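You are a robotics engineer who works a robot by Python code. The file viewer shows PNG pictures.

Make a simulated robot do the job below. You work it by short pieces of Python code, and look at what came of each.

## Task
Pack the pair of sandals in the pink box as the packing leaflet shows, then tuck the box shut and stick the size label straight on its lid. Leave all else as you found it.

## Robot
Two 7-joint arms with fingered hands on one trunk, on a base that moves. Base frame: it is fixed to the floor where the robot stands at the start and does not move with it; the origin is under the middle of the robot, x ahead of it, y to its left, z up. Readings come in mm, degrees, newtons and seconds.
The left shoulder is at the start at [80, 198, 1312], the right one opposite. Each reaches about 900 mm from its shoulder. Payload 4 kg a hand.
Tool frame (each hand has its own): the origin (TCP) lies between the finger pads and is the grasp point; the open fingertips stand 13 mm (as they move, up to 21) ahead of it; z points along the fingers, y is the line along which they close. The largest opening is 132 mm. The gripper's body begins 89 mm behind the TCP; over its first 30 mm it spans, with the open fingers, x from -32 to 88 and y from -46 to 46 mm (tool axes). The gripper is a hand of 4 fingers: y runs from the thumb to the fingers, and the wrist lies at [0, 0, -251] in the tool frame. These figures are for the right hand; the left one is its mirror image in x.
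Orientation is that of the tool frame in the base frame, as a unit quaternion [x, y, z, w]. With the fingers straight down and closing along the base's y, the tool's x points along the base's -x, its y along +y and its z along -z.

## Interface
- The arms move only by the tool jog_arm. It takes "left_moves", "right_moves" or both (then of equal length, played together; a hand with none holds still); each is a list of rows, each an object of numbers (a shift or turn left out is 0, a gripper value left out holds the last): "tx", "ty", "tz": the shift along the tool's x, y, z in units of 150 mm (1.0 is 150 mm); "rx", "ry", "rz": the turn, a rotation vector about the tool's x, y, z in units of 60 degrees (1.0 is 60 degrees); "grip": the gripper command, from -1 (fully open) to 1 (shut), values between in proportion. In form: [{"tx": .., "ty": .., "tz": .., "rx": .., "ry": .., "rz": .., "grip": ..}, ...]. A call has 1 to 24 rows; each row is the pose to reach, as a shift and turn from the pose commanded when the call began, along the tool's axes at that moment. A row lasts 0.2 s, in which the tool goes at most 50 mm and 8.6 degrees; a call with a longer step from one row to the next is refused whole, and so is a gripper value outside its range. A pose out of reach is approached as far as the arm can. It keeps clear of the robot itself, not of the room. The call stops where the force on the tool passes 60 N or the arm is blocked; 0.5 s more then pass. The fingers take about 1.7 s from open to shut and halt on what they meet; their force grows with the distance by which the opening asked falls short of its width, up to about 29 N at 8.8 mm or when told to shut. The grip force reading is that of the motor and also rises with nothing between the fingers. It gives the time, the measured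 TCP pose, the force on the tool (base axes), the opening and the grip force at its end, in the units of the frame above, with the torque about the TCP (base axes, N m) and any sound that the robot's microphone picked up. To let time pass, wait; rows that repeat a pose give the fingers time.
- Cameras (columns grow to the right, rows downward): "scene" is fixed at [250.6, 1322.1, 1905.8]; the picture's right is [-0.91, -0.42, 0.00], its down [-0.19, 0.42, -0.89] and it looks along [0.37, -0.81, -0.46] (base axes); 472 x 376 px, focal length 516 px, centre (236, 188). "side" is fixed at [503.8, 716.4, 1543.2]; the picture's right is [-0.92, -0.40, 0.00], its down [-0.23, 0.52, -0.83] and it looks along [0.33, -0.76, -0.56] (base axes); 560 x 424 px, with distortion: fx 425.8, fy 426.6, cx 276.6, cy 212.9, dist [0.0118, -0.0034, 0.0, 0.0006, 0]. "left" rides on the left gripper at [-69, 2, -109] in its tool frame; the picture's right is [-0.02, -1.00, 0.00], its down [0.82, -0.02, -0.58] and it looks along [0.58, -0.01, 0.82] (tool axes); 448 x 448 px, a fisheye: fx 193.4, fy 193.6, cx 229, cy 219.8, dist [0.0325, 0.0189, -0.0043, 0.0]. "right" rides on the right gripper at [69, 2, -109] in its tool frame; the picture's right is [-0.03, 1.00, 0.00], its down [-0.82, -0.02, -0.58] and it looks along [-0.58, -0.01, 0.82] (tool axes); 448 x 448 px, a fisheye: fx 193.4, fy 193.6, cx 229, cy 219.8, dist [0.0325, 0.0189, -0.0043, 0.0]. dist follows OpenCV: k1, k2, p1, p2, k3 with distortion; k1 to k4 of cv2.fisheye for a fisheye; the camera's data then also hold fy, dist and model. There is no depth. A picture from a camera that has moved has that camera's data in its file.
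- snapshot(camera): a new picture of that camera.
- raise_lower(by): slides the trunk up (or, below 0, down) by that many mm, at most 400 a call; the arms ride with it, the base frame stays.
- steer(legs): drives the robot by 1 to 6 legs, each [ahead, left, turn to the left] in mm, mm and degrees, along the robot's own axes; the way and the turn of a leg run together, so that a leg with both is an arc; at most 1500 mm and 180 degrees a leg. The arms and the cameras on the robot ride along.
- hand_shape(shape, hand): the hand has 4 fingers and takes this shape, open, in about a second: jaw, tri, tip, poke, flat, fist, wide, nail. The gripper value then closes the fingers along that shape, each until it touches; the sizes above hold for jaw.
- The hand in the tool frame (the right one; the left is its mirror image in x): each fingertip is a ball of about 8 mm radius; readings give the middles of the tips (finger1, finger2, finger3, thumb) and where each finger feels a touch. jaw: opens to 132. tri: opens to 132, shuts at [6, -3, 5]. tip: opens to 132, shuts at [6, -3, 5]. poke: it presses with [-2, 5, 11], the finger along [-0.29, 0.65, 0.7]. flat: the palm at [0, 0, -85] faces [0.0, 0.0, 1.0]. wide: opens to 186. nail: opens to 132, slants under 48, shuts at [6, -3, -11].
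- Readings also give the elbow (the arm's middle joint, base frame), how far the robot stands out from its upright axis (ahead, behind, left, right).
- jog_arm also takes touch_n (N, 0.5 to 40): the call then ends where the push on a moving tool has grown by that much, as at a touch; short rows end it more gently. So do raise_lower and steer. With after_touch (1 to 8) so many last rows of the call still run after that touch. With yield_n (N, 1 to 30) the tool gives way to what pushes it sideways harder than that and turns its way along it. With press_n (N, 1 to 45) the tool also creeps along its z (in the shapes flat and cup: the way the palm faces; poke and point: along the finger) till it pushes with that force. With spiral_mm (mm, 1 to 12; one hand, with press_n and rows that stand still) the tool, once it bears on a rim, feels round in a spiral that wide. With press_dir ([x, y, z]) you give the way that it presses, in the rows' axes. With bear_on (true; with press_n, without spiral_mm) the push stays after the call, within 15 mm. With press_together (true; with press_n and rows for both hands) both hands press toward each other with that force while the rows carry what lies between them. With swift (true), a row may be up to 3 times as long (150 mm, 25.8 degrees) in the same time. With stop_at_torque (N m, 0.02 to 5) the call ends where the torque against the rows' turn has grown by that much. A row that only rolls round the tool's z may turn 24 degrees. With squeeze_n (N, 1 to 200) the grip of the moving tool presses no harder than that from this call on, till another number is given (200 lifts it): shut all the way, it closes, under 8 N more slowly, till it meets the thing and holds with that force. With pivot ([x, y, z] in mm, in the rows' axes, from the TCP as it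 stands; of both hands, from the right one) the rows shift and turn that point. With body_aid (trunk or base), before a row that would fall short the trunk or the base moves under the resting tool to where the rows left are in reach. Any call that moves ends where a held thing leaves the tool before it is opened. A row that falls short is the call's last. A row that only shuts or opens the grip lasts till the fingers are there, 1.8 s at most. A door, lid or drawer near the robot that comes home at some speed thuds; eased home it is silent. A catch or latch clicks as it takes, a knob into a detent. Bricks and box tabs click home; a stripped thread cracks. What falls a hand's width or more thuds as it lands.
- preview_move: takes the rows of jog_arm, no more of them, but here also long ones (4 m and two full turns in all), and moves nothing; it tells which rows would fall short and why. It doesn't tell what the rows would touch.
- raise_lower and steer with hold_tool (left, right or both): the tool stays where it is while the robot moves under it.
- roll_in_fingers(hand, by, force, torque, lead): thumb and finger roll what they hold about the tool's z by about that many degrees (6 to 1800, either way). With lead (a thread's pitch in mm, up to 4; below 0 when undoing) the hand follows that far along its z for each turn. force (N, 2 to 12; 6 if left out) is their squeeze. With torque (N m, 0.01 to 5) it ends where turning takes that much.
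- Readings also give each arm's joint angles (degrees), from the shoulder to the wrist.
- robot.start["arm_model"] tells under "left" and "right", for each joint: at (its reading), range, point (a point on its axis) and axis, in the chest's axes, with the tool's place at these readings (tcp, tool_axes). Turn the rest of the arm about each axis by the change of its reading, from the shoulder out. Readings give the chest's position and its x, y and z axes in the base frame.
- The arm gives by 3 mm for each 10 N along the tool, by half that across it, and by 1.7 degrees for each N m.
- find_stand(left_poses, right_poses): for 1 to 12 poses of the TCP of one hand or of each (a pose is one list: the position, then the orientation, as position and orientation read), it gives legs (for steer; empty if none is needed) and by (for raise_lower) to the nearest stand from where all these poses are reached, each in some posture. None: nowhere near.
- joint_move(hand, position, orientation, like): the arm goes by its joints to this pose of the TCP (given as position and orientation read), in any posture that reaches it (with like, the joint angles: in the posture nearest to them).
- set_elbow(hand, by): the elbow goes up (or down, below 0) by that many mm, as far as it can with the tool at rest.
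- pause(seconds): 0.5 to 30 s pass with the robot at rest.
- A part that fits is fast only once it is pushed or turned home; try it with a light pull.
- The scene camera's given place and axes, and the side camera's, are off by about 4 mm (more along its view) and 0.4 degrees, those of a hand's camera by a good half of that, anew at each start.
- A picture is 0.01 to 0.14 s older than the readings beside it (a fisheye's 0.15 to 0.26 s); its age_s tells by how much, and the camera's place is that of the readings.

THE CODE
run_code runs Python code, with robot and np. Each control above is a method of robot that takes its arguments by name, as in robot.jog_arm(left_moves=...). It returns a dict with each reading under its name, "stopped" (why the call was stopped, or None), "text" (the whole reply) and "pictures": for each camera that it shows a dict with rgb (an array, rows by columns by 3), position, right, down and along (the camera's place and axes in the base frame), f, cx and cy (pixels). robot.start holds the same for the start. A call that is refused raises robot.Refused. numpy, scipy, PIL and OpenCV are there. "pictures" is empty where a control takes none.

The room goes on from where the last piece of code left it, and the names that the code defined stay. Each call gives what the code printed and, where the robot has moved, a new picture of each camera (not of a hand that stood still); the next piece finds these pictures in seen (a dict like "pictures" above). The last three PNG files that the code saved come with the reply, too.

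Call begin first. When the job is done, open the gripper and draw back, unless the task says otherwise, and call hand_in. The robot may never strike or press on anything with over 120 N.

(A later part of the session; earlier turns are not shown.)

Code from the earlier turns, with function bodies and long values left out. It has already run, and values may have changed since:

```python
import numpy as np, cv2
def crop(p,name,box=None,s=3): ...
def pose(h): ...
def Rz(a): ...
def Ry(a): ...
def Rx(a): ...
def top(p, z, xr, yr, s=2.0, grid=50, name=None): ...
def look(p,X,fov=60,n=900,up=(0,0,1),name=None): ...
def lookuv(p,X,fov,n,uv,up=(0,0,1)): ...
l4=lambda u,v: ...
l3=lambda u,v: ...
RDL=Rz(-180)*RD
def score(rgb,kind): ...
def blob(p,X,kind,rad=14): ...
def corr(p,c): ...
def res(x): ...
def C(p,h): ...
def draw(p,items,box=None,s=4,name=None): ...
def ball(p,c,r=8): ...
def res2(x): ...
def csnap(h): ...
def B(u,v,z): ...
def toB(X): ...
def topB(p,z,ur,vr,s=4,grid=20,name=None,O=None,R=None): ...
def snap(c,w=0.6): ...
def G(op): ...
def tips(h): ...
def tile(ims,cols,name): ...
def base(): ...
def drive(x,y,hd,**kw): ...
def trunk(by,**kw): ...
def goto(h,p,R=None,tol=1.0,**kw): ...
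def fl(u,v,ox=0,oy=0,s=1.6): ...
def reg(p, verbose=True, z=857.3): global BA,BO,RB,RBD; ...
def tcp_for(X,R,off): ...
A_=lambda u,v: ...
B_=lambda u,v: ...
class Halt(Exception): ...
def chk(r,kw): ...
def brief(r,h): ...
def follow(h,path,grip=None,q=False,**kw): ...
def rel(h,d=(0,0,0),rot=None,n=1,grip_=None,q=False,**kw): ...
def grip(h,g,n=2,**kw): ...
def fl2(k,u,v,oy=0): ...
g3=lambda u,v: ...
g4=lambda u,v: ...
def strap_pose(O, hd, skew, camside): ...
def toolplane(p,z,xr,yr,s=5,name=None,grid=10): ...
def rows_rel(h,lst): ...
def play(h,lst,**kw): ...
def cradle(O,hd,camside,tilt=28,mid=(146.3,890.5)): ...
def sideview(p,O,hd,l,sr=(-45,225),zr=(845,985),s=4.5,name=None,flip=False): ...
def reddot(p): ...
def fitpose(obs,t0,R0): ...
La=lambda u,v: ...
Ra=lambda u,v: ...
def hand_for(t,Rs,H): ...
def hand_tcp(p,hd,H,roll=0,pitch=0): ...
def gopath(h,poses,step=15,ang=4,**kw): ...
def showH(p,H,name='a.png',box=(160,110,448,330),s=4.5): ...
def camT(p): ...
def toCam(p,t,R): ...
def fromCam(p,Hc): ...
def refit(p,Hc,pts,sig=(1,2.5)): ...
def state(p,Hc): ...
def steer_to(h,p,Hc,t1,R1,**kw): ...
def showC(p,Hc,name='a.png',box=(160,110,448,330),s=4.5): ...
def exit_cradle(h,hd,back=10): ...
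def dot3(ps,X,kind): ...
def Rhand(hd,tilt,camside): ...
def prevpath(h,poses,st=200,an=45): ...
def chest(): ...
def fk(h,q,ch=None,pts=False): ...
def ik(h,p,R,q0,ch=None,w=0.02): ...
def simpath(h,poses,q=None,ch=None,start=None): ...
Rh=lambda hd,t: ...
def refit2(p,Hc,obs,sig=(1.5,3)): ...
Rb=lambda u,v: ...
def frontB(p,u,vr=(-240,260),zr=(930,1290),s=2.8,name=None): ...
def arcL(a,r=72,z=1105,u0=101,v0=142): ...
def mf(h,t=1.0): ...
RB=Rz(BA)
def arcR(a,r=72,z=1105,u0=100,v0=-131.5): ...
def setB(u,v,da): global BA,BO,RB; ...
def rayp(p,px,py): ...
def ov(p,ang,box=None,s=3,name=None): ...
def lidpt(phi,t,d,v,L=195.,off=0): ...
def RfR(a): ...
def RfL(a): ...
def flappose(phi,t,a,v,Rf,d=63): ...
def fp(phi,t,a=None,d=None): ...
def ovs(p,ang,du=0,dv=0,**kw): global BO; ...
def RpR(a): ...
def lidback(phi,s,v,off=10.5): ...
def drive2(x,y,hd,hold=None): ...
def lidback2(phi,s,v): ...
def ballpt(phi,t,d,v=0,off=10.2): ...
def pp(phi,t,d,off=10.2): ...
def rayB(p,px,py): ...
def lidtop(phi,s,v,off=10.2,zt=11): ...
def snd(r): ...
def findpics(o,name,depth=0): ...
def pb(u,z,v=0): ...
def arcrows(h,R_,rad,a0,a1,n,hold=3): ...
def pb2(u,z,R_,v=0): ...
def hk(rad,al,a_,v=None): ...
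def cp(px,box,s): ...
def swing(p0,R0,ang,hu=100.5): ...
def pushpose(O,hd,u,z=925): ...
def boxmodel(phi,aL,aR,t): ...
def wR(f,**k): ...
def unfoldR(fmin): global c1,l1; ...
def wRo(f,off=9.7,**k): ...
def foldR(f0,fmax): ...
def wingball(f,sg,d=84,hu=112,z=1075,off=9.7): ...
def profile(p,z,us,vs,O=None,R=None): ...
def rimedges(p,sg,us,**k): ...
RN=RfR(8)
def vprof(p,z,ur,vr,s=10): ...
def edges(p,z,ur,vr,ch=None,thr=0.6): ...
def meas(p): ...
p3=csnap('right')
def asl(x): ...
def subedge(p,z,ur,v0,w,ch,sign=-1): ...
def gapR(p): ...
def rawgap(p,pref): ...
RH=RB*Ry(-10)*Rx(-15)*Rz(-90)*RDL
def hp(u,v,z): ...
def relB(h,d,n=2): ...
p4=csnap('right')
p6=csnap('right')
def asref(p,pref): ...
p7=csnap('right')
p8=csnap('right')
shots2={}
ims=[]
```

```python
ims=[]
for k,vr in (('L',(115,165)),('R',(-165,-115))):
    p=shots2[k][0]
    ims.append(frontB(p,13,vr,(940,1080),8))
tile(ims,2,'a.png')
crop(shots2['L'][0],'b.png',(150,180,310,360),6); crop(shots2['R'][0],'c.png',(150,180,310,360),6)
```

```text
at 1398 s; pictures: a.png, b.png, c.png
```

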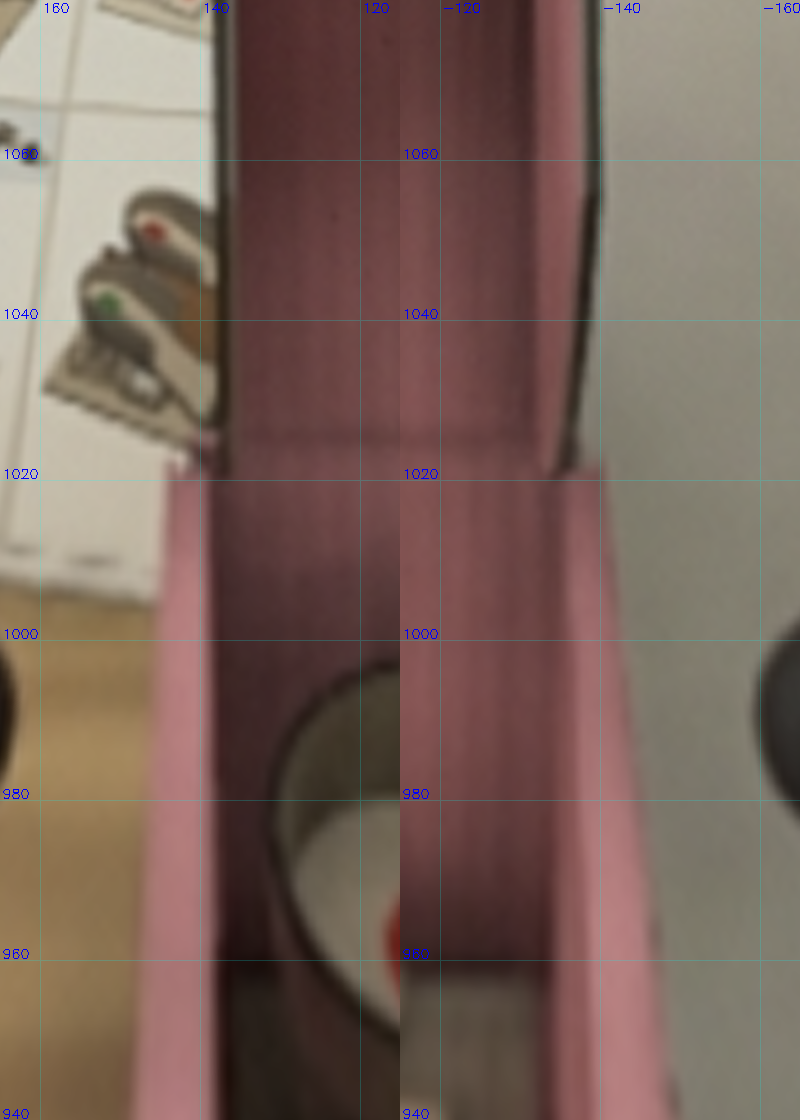

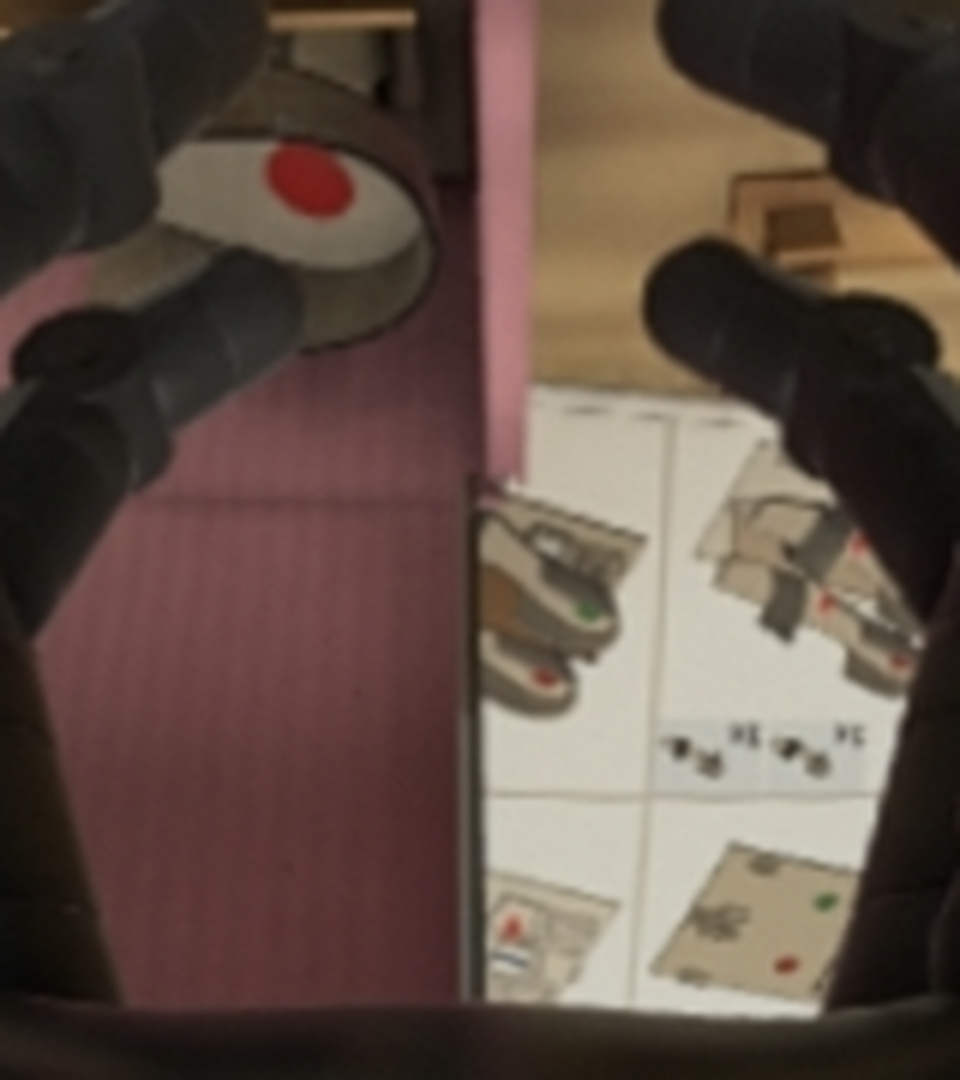

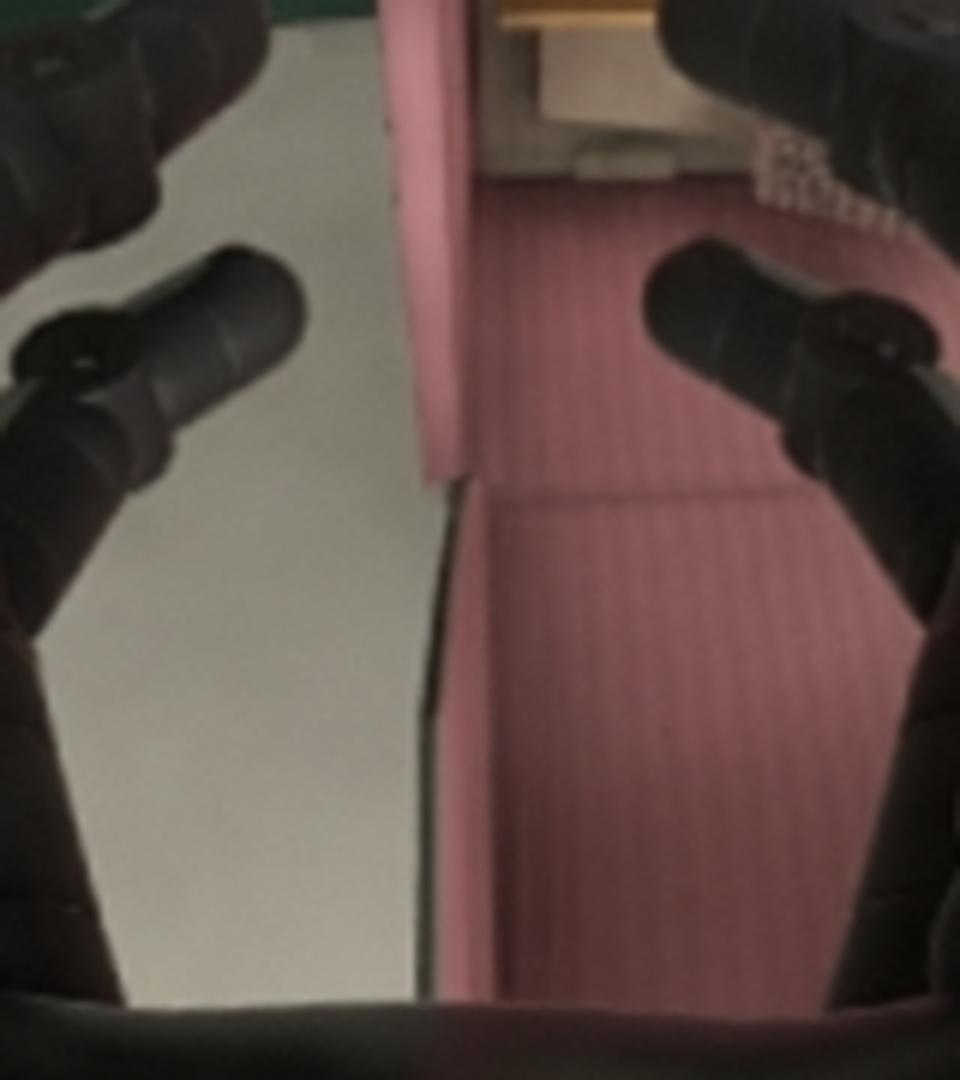

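```python
RP=RpR(25); RDLb=RB*RDL
gopath('right',[(B(-60,-100,1040),RpR(12))],step=20)
pc=csnap('right')
gopath('right',[(B(-150,-80,1050),RP)],step=20,grip=G(56))
gopath('left',[(B(20,400,1150),RDLb)],step=25,ang=6,grip=G(70))
ps=snap('side')
ov(ps,(-5,88.5,88,76),(240,50,400,240),6,'a.png')
ov(pc,(-5,88.5,88,76),None,2.4,'b.png')
```

```text
right p [ 767.5 -496.8 1039.4] z [ 0.21  0.01 -0.98] y [-0.06  1.   -0.  ] F [0.1 0.1 0.4] M [-0.01  0.01 -0.02] open 40.8 gf 0.0 
right p [ 676.5 -483.6 1050.9] z [ 0.42  0.03 -0.91] y [-0.07  1.   -0.  ] F [-0.6 -0.1 -0.2] M [-0.01  0.02 -0.03] open 56.0 gf 0.1 
left p [ 813.7    6.  1149.8] z [-0. -0. -1.] y [ 0.07 -1.    0.  ] F [0.4 0.1 0. ] M [-0.01  0.    0.02] open 69.6 gf 0.1
at 1404 s; pictures: scene, right, left, side, a.png, b.png
```

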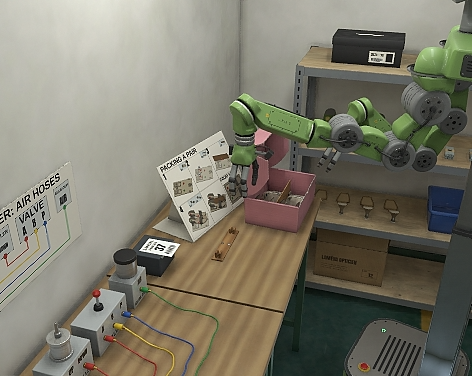

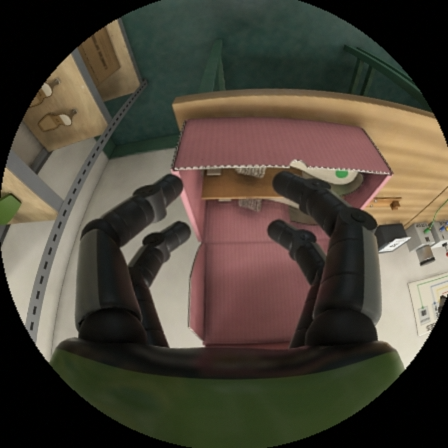

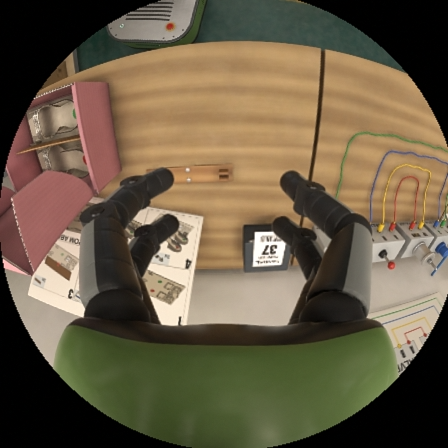

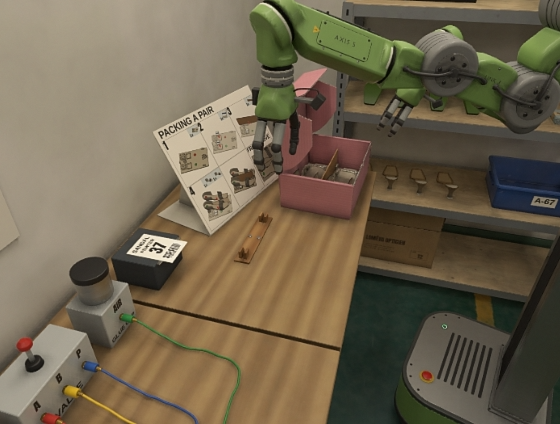

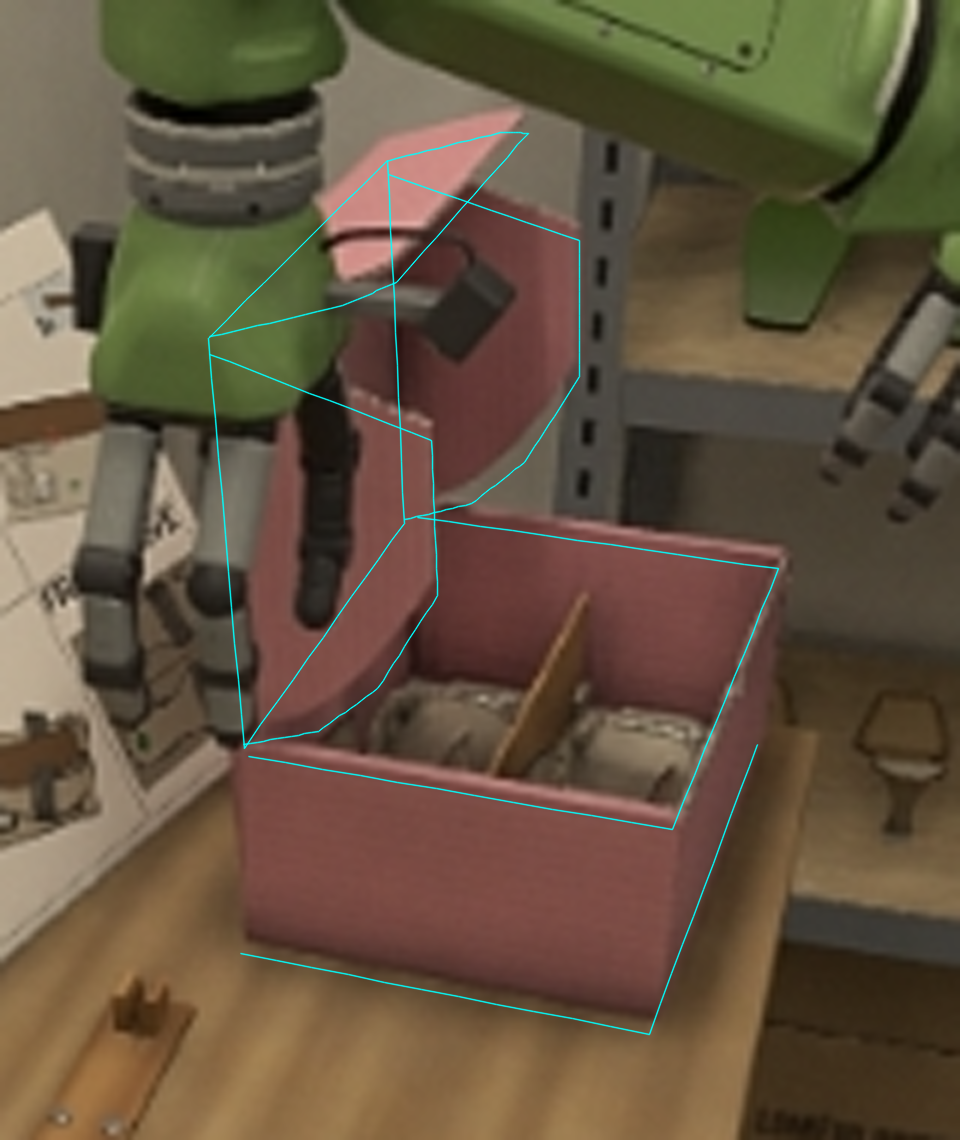

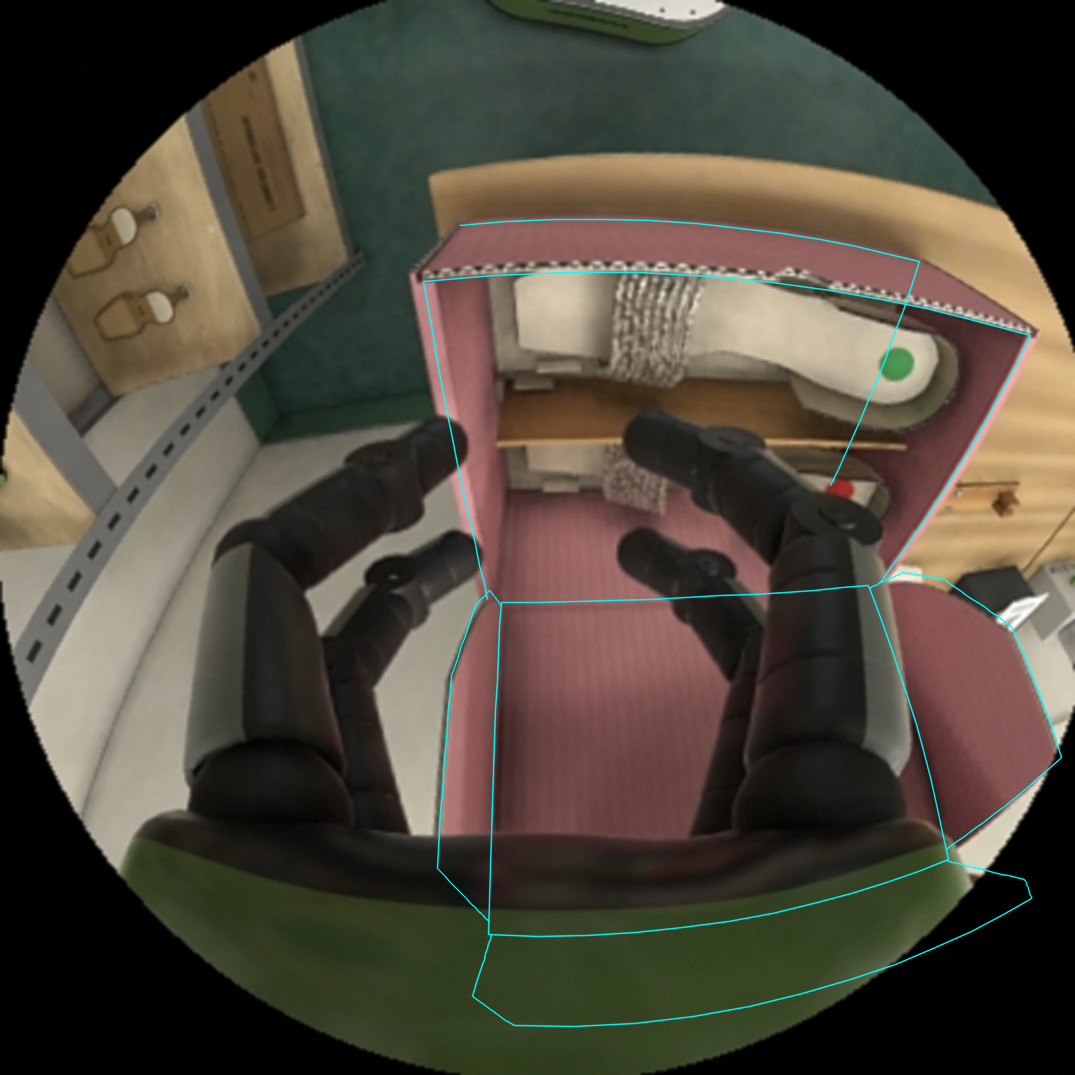

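```python
drive2(258,-420,-12)
print(toB(pose('right')[0]),toB(pose('left')[0]))
pathL=[(B(100,300,1140),RDLb),(B(166,260,1137),RDLb),(B(166,25,1135),RDLb)]
prevpath('left',pathL)
prevpath('right',[(B(-190,-20,1030),RP)])
```

```text
drive None [ 253.2 -422.6  -12. ] [ 254.5 -420.1 1422.9]
[-138.6  -125.14 1052.3 ] [  65.52  343.96 1149.3 ]
[1, 2, 4] every row is in reach
[1] every row is in reach
at 1406 s; pictures: scene, right, left, side
```

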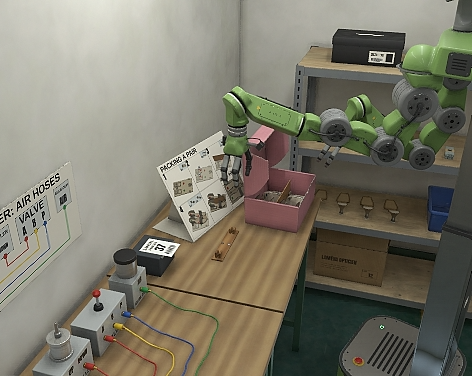

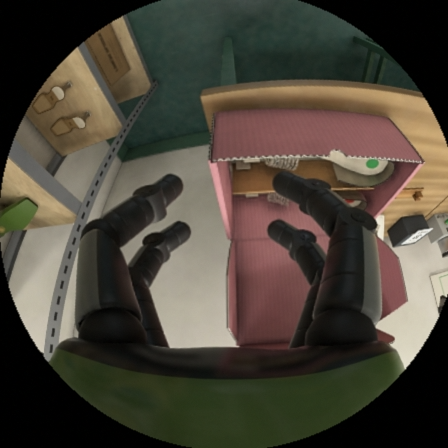

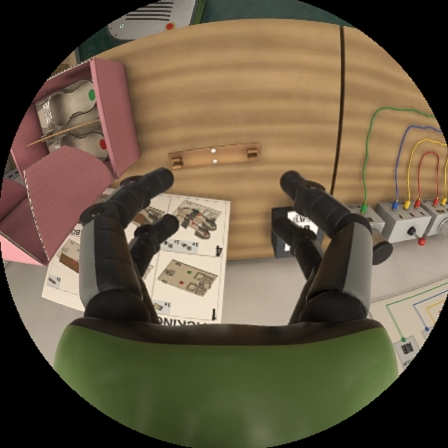

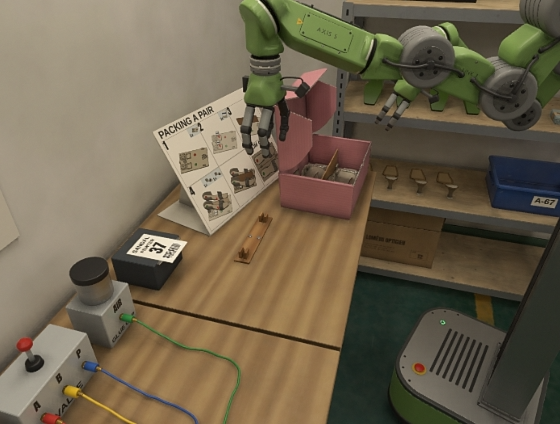

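```python
gopath('right',[(B(-190,-20,1030),RP)],step=20)
gopath('left',pathL[:2],step=20)
pl=csnap('left'); ov(pl,(-5,88.5,88,76),None,2.4,'a.png')
crop(snap('side',0),'b.png',(200,20,420,240),5)
```

```text
right p [ 633.1 -424.4 1029.3] z [ 0.42  0.03 -0.91] y [-0.07  1.   -0.  ] F [ 0.9 -0.1 -0.9] M [-0.02 -0.06  0.  ] open 56.0 gf 0.1 
left p [ 968.4 -121.9 1135.8] z [ 0.  0. -1.] y [ 0.07 -1.   -0.  ] F [-0.4 -0.9 -0.1] M [0.02 0.   0.02] open 69.6 gf 0.1
at 1410 s; pictures: scene, right, left, side, a.png, b.png
```

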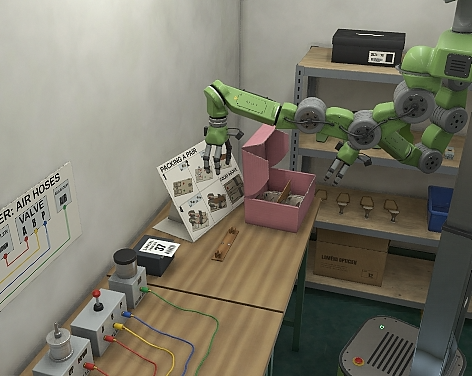

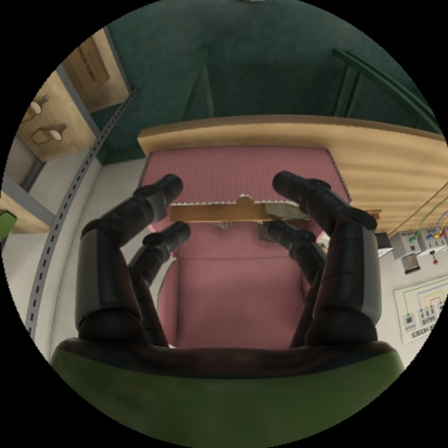

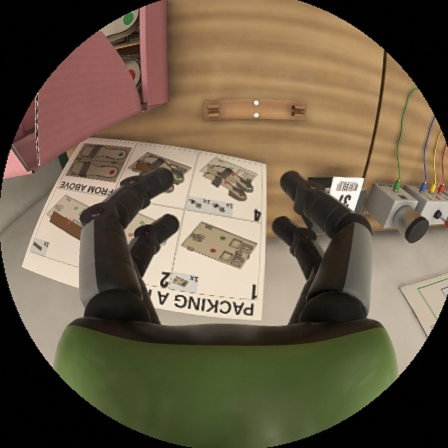

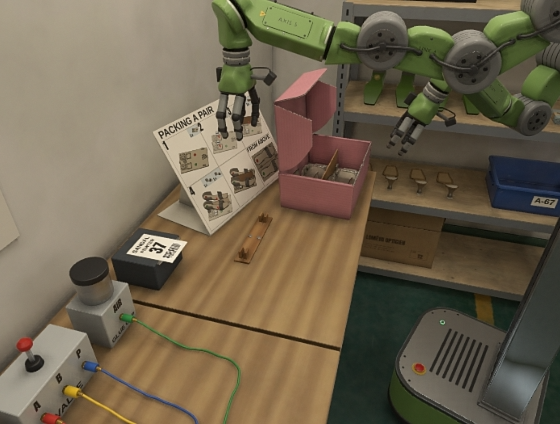

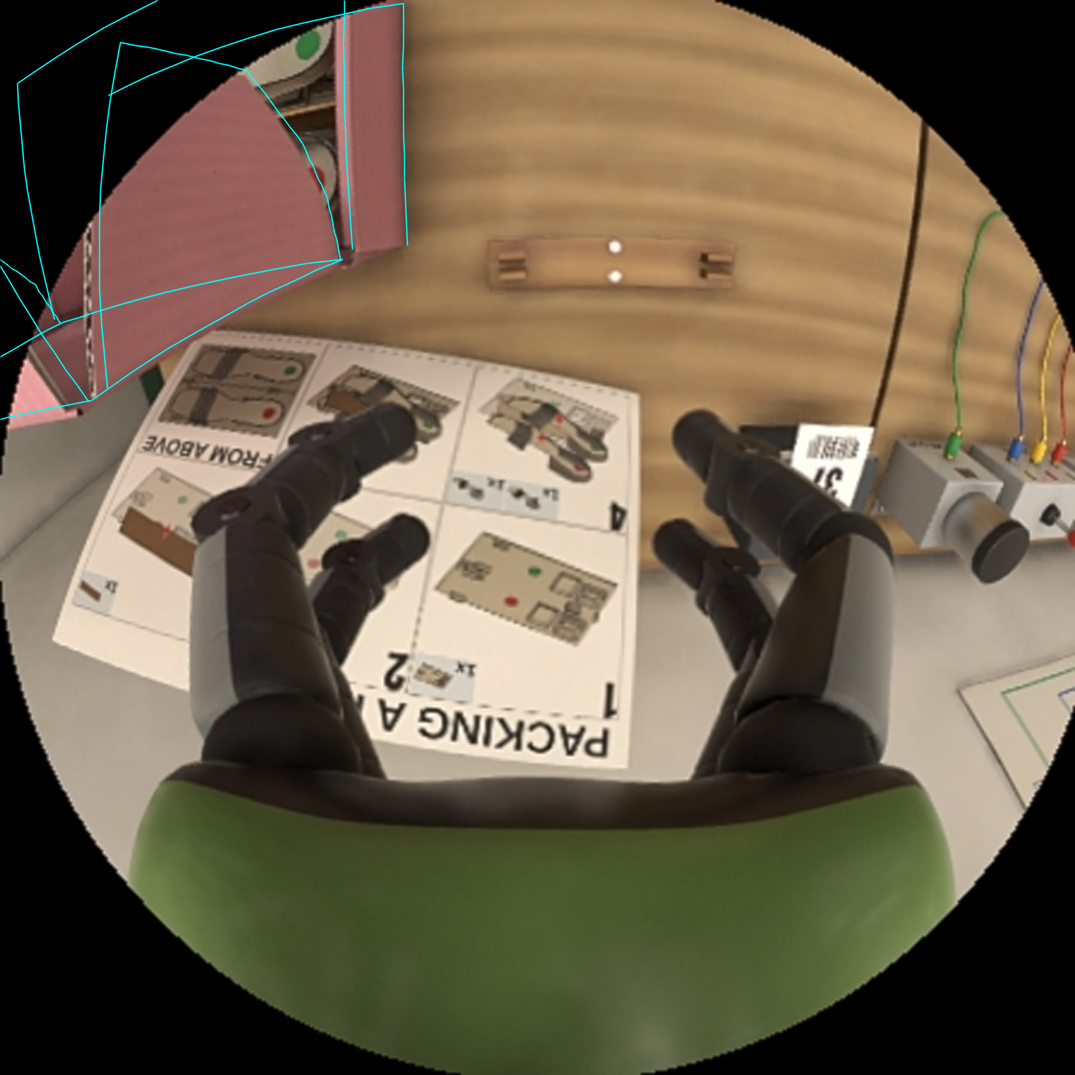

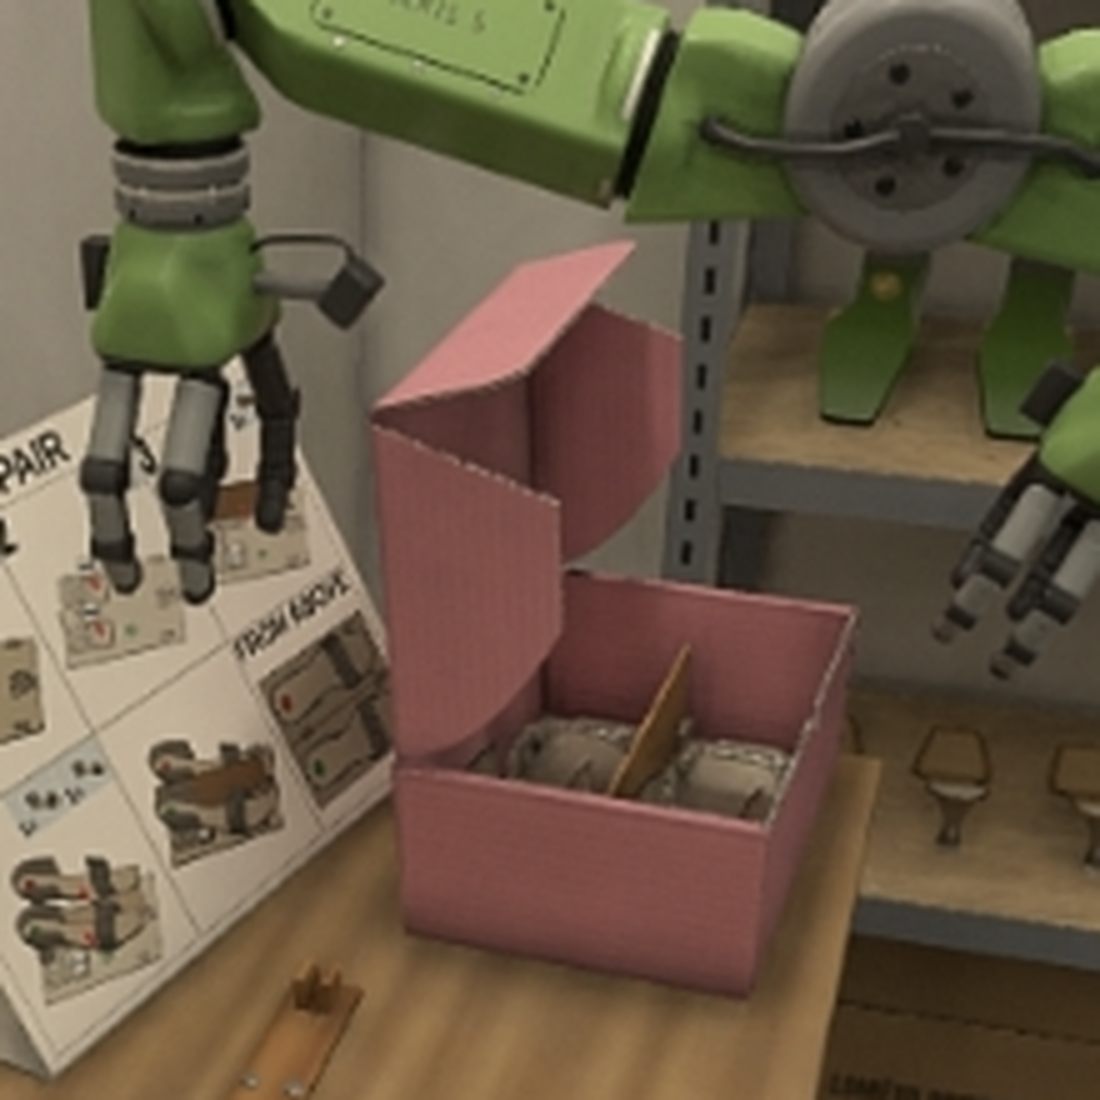

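```python
gopath('left',[(B(166,15,1135),RDLb)],step=15)
r=gopath('left',[(lidback(ph,170,10),RDLb) for ph in (-8,-3,3,9,15,22,29,35)],step=5,touch_n=3.0)
mf('left')
pr=csnap('right'); ov(pr,(35,88.5,88,76),None,2.4,'a.png')
crop(snap('side',0),'b.png',(240,50,420,240),5)
```

```text
left p [ 985.6 -369.4 1135.3] z [-0.01  0.   -1.  ] y [ 0.07 -1.   -0.  ] F [0.  0.2 0.5] M [-0.02  0.   -0.02] open 69.6 gf 0.0 
left p [ 849.2 -381.1 1112. ] z [ 0.  0. -1.] y [ 0.07 -1.   -0.  ] F [ 1.4  1.3 -0.5] M [-0.04  0.01  0.04] open 70.3 gf 0.0 
    touch [[-23.3, 44.9, 14.1], None, None, None]
  mean [0.89, 0.11, 0.71] M [-0.08, 0.04, 0.0] op 70.2 touch [[-23.8, 45.7, 13.6], None, None, None]
at 1424 s; pictures: scene, left, side, a.png, b.png
```

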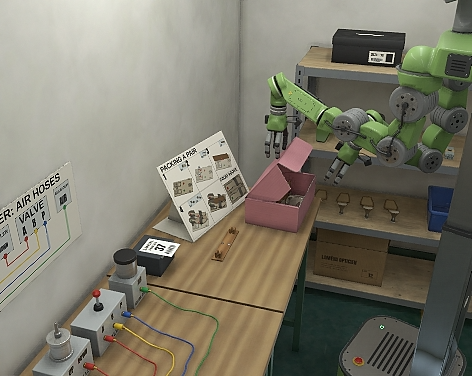

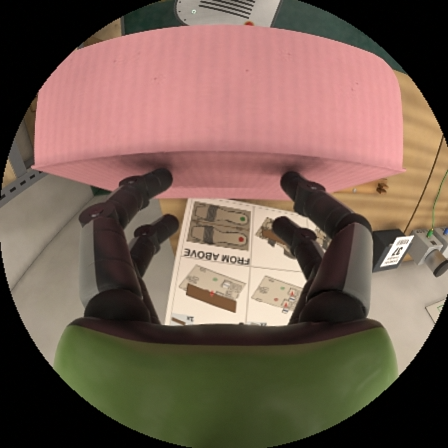

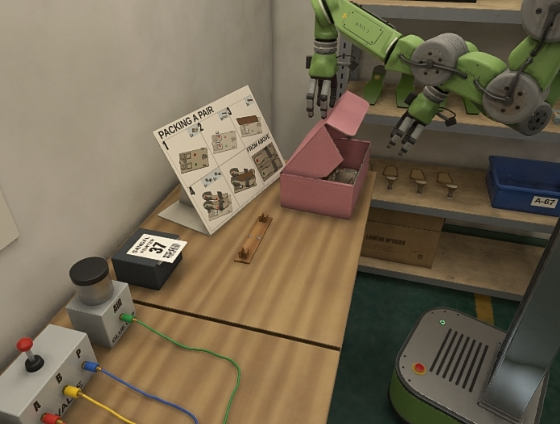

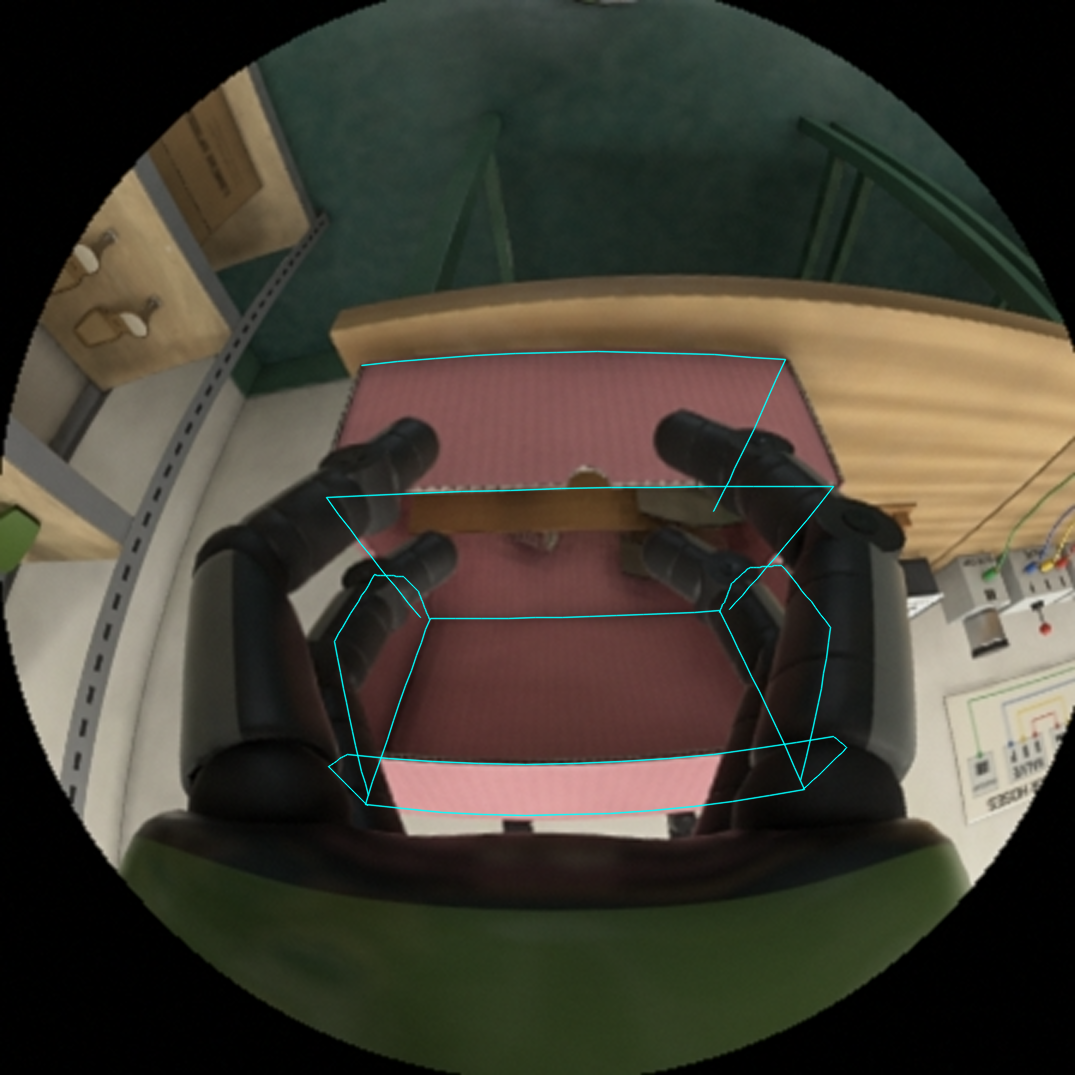

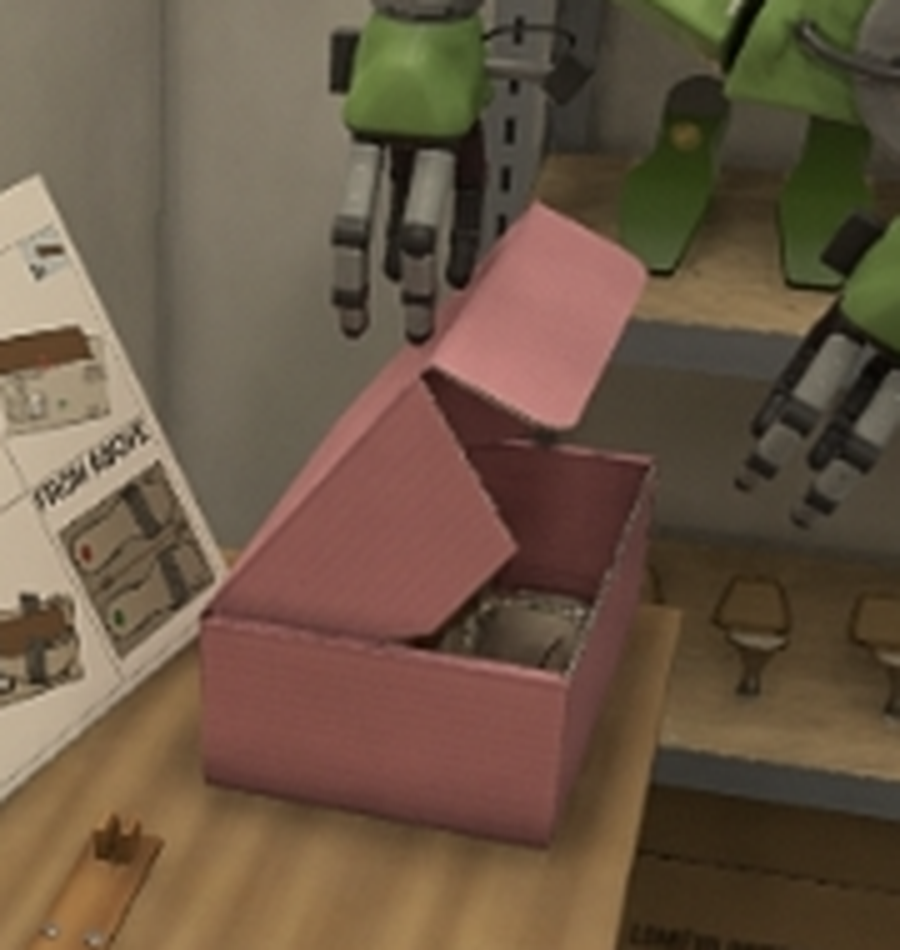

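```python
r=gopath('left',[(lidback2(ph,168,10),RDLb) for ph in (38,42,46,50,55)],step=4,touch_n=2.5)
mf('left')
pr=csnap('right'); ov(pr,(55,88.5,88,76),None,2.4,'a.png')
crop(snap('side',0),'b.png',(240,50,420,240),5)
```

```text
left p [ 802.6 -384.5 1072.1] z [ 0.  0. -1.] y [ 0.07 -1.    0.  ] F [1.2 0.3 1.4] M [-0.03  0.01  0.04] open 70.2 gf 0.1 
    touch [[-23.2, 44.0, 14.4], None, None, None]
  mean [0.69, 0.19, 0.83] M [-0.06, 0.01, 0.0] op 69.8 touch [[-22.8, 45.0, 13.8], None, None, None]
at 1429 s; pictures: scene, left, side, a.png, b.png
```

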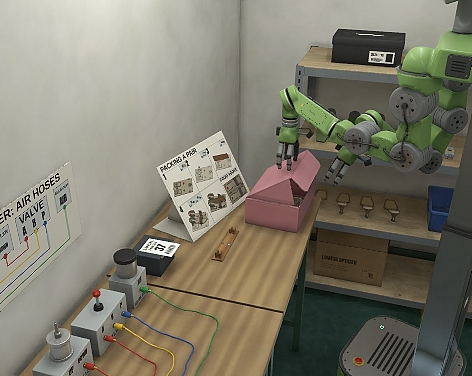

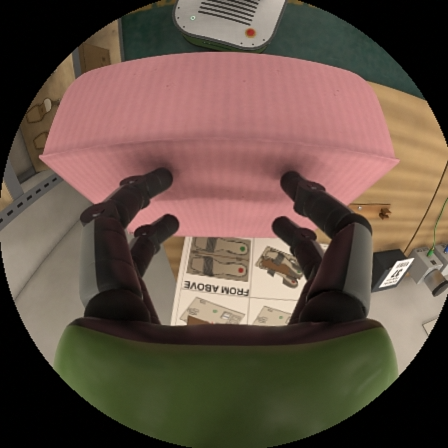

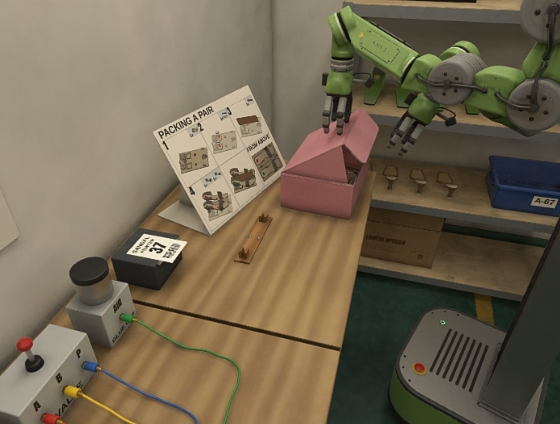

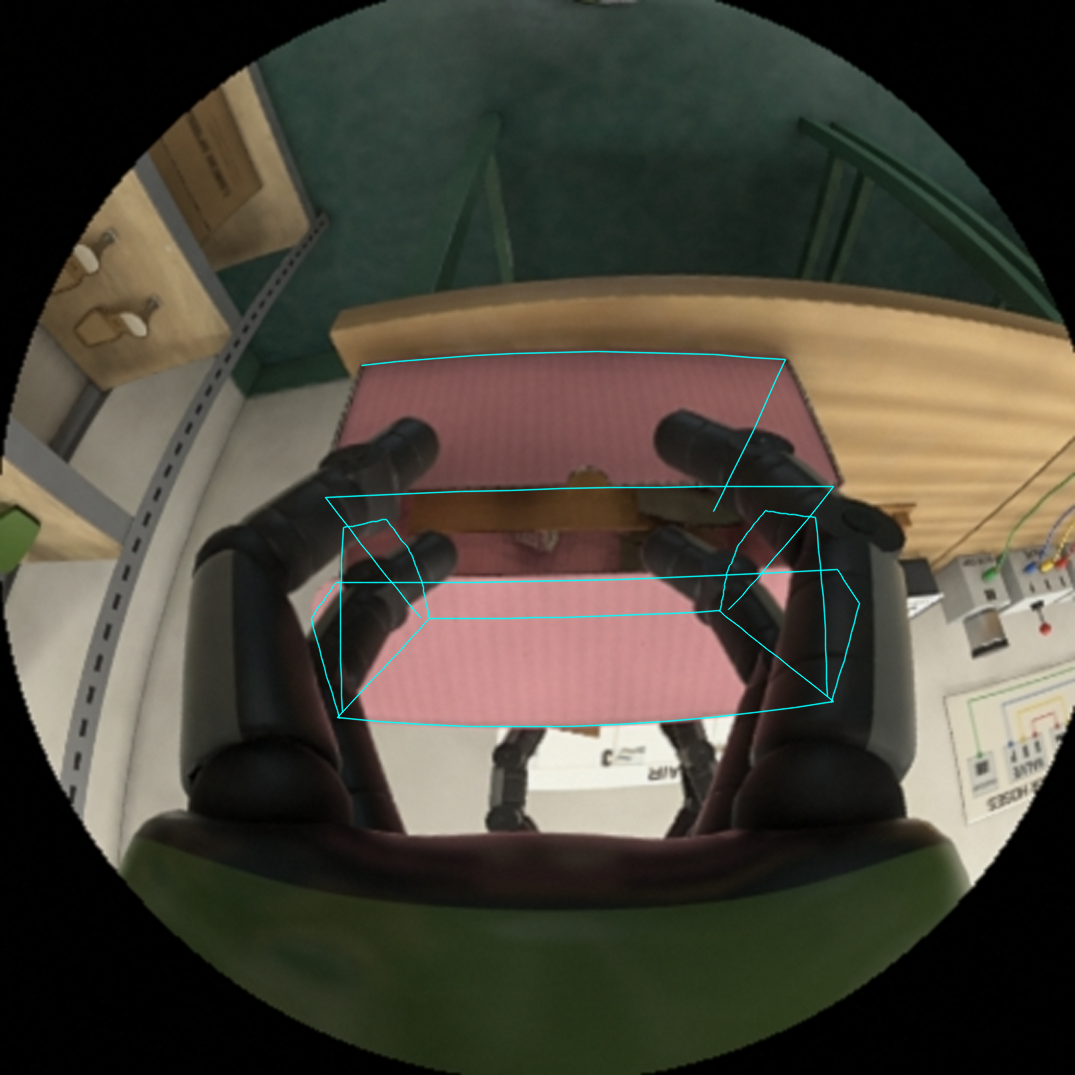

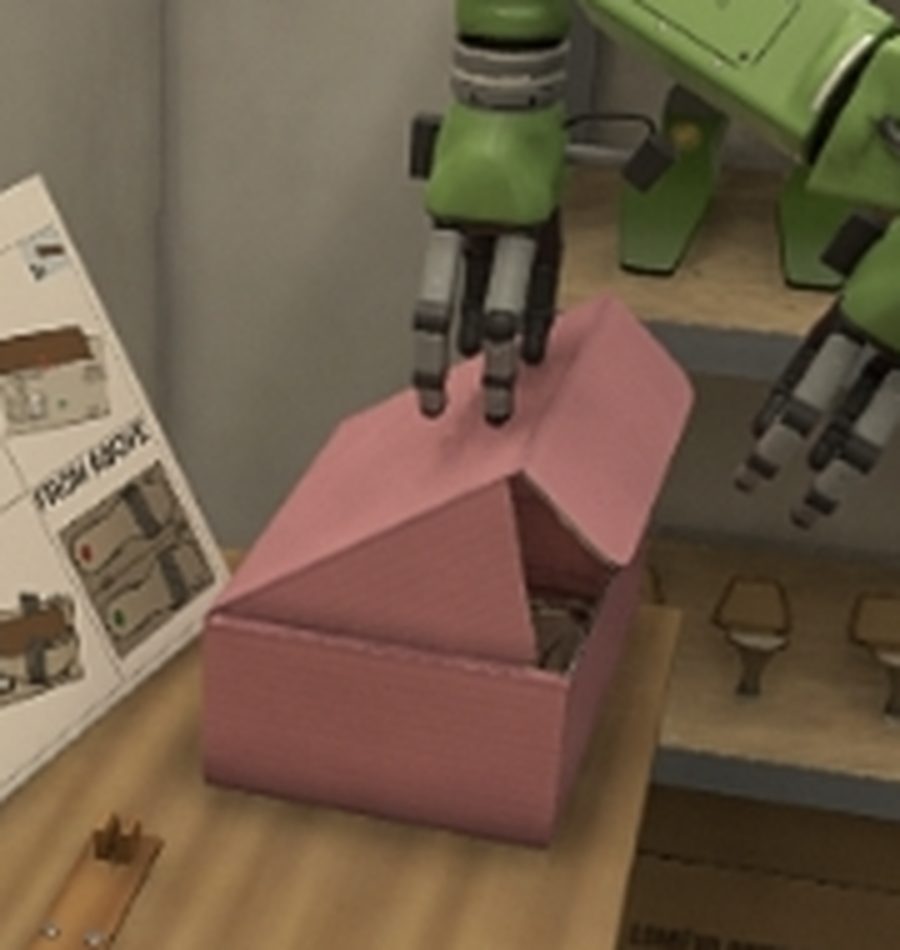

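```python
r=gopath('left',[(lidback2(ph,168,10),RDLb) for ph in (59,63,67,71,74)],step=4,touch_n=2.5)
mf('left')
crop(snap('side',0),'b.png',(240,80,420,240),5)
gopath('left',[(lidback2(ph,168,10),RDLb) for ph in (68,62,56,50,44,38)],step=6)
pr=csnap('right'); ov(pr,(60,88.5,88,76),None,2.4,'a.png')
crop(snap('side',0),'c.png',(240,80,420,240),5)
```

```text
left p [ 776.5 -387.  1023. ] z [-0. -0. -1.] y [ 0.07 -1.   -0.  ] F [0.3 0.  0.9] M [-0.03  0.03  0.04] open 69.7 gf 0.0 
    touch [[-23.1, 44.2, 14.9], None, None, None]
  mean [0.63, 0.38, 0.53] M [-0.04, 0.02, 0.0] op 69.7 touch [[-23.5, 43.1, 15.0], None, None, None]
left p [ 839.4 -381.3 1104.6] z [-0.  0. -1.] y [ 0.07 -1.   -0.  ] F [0.5 0.1 0.7] M [-0.01  0.   -0.05] open 69.7 gf 0.0
at 1438 s; pictures: scene, left, side, b.png, a.png, c.png
```

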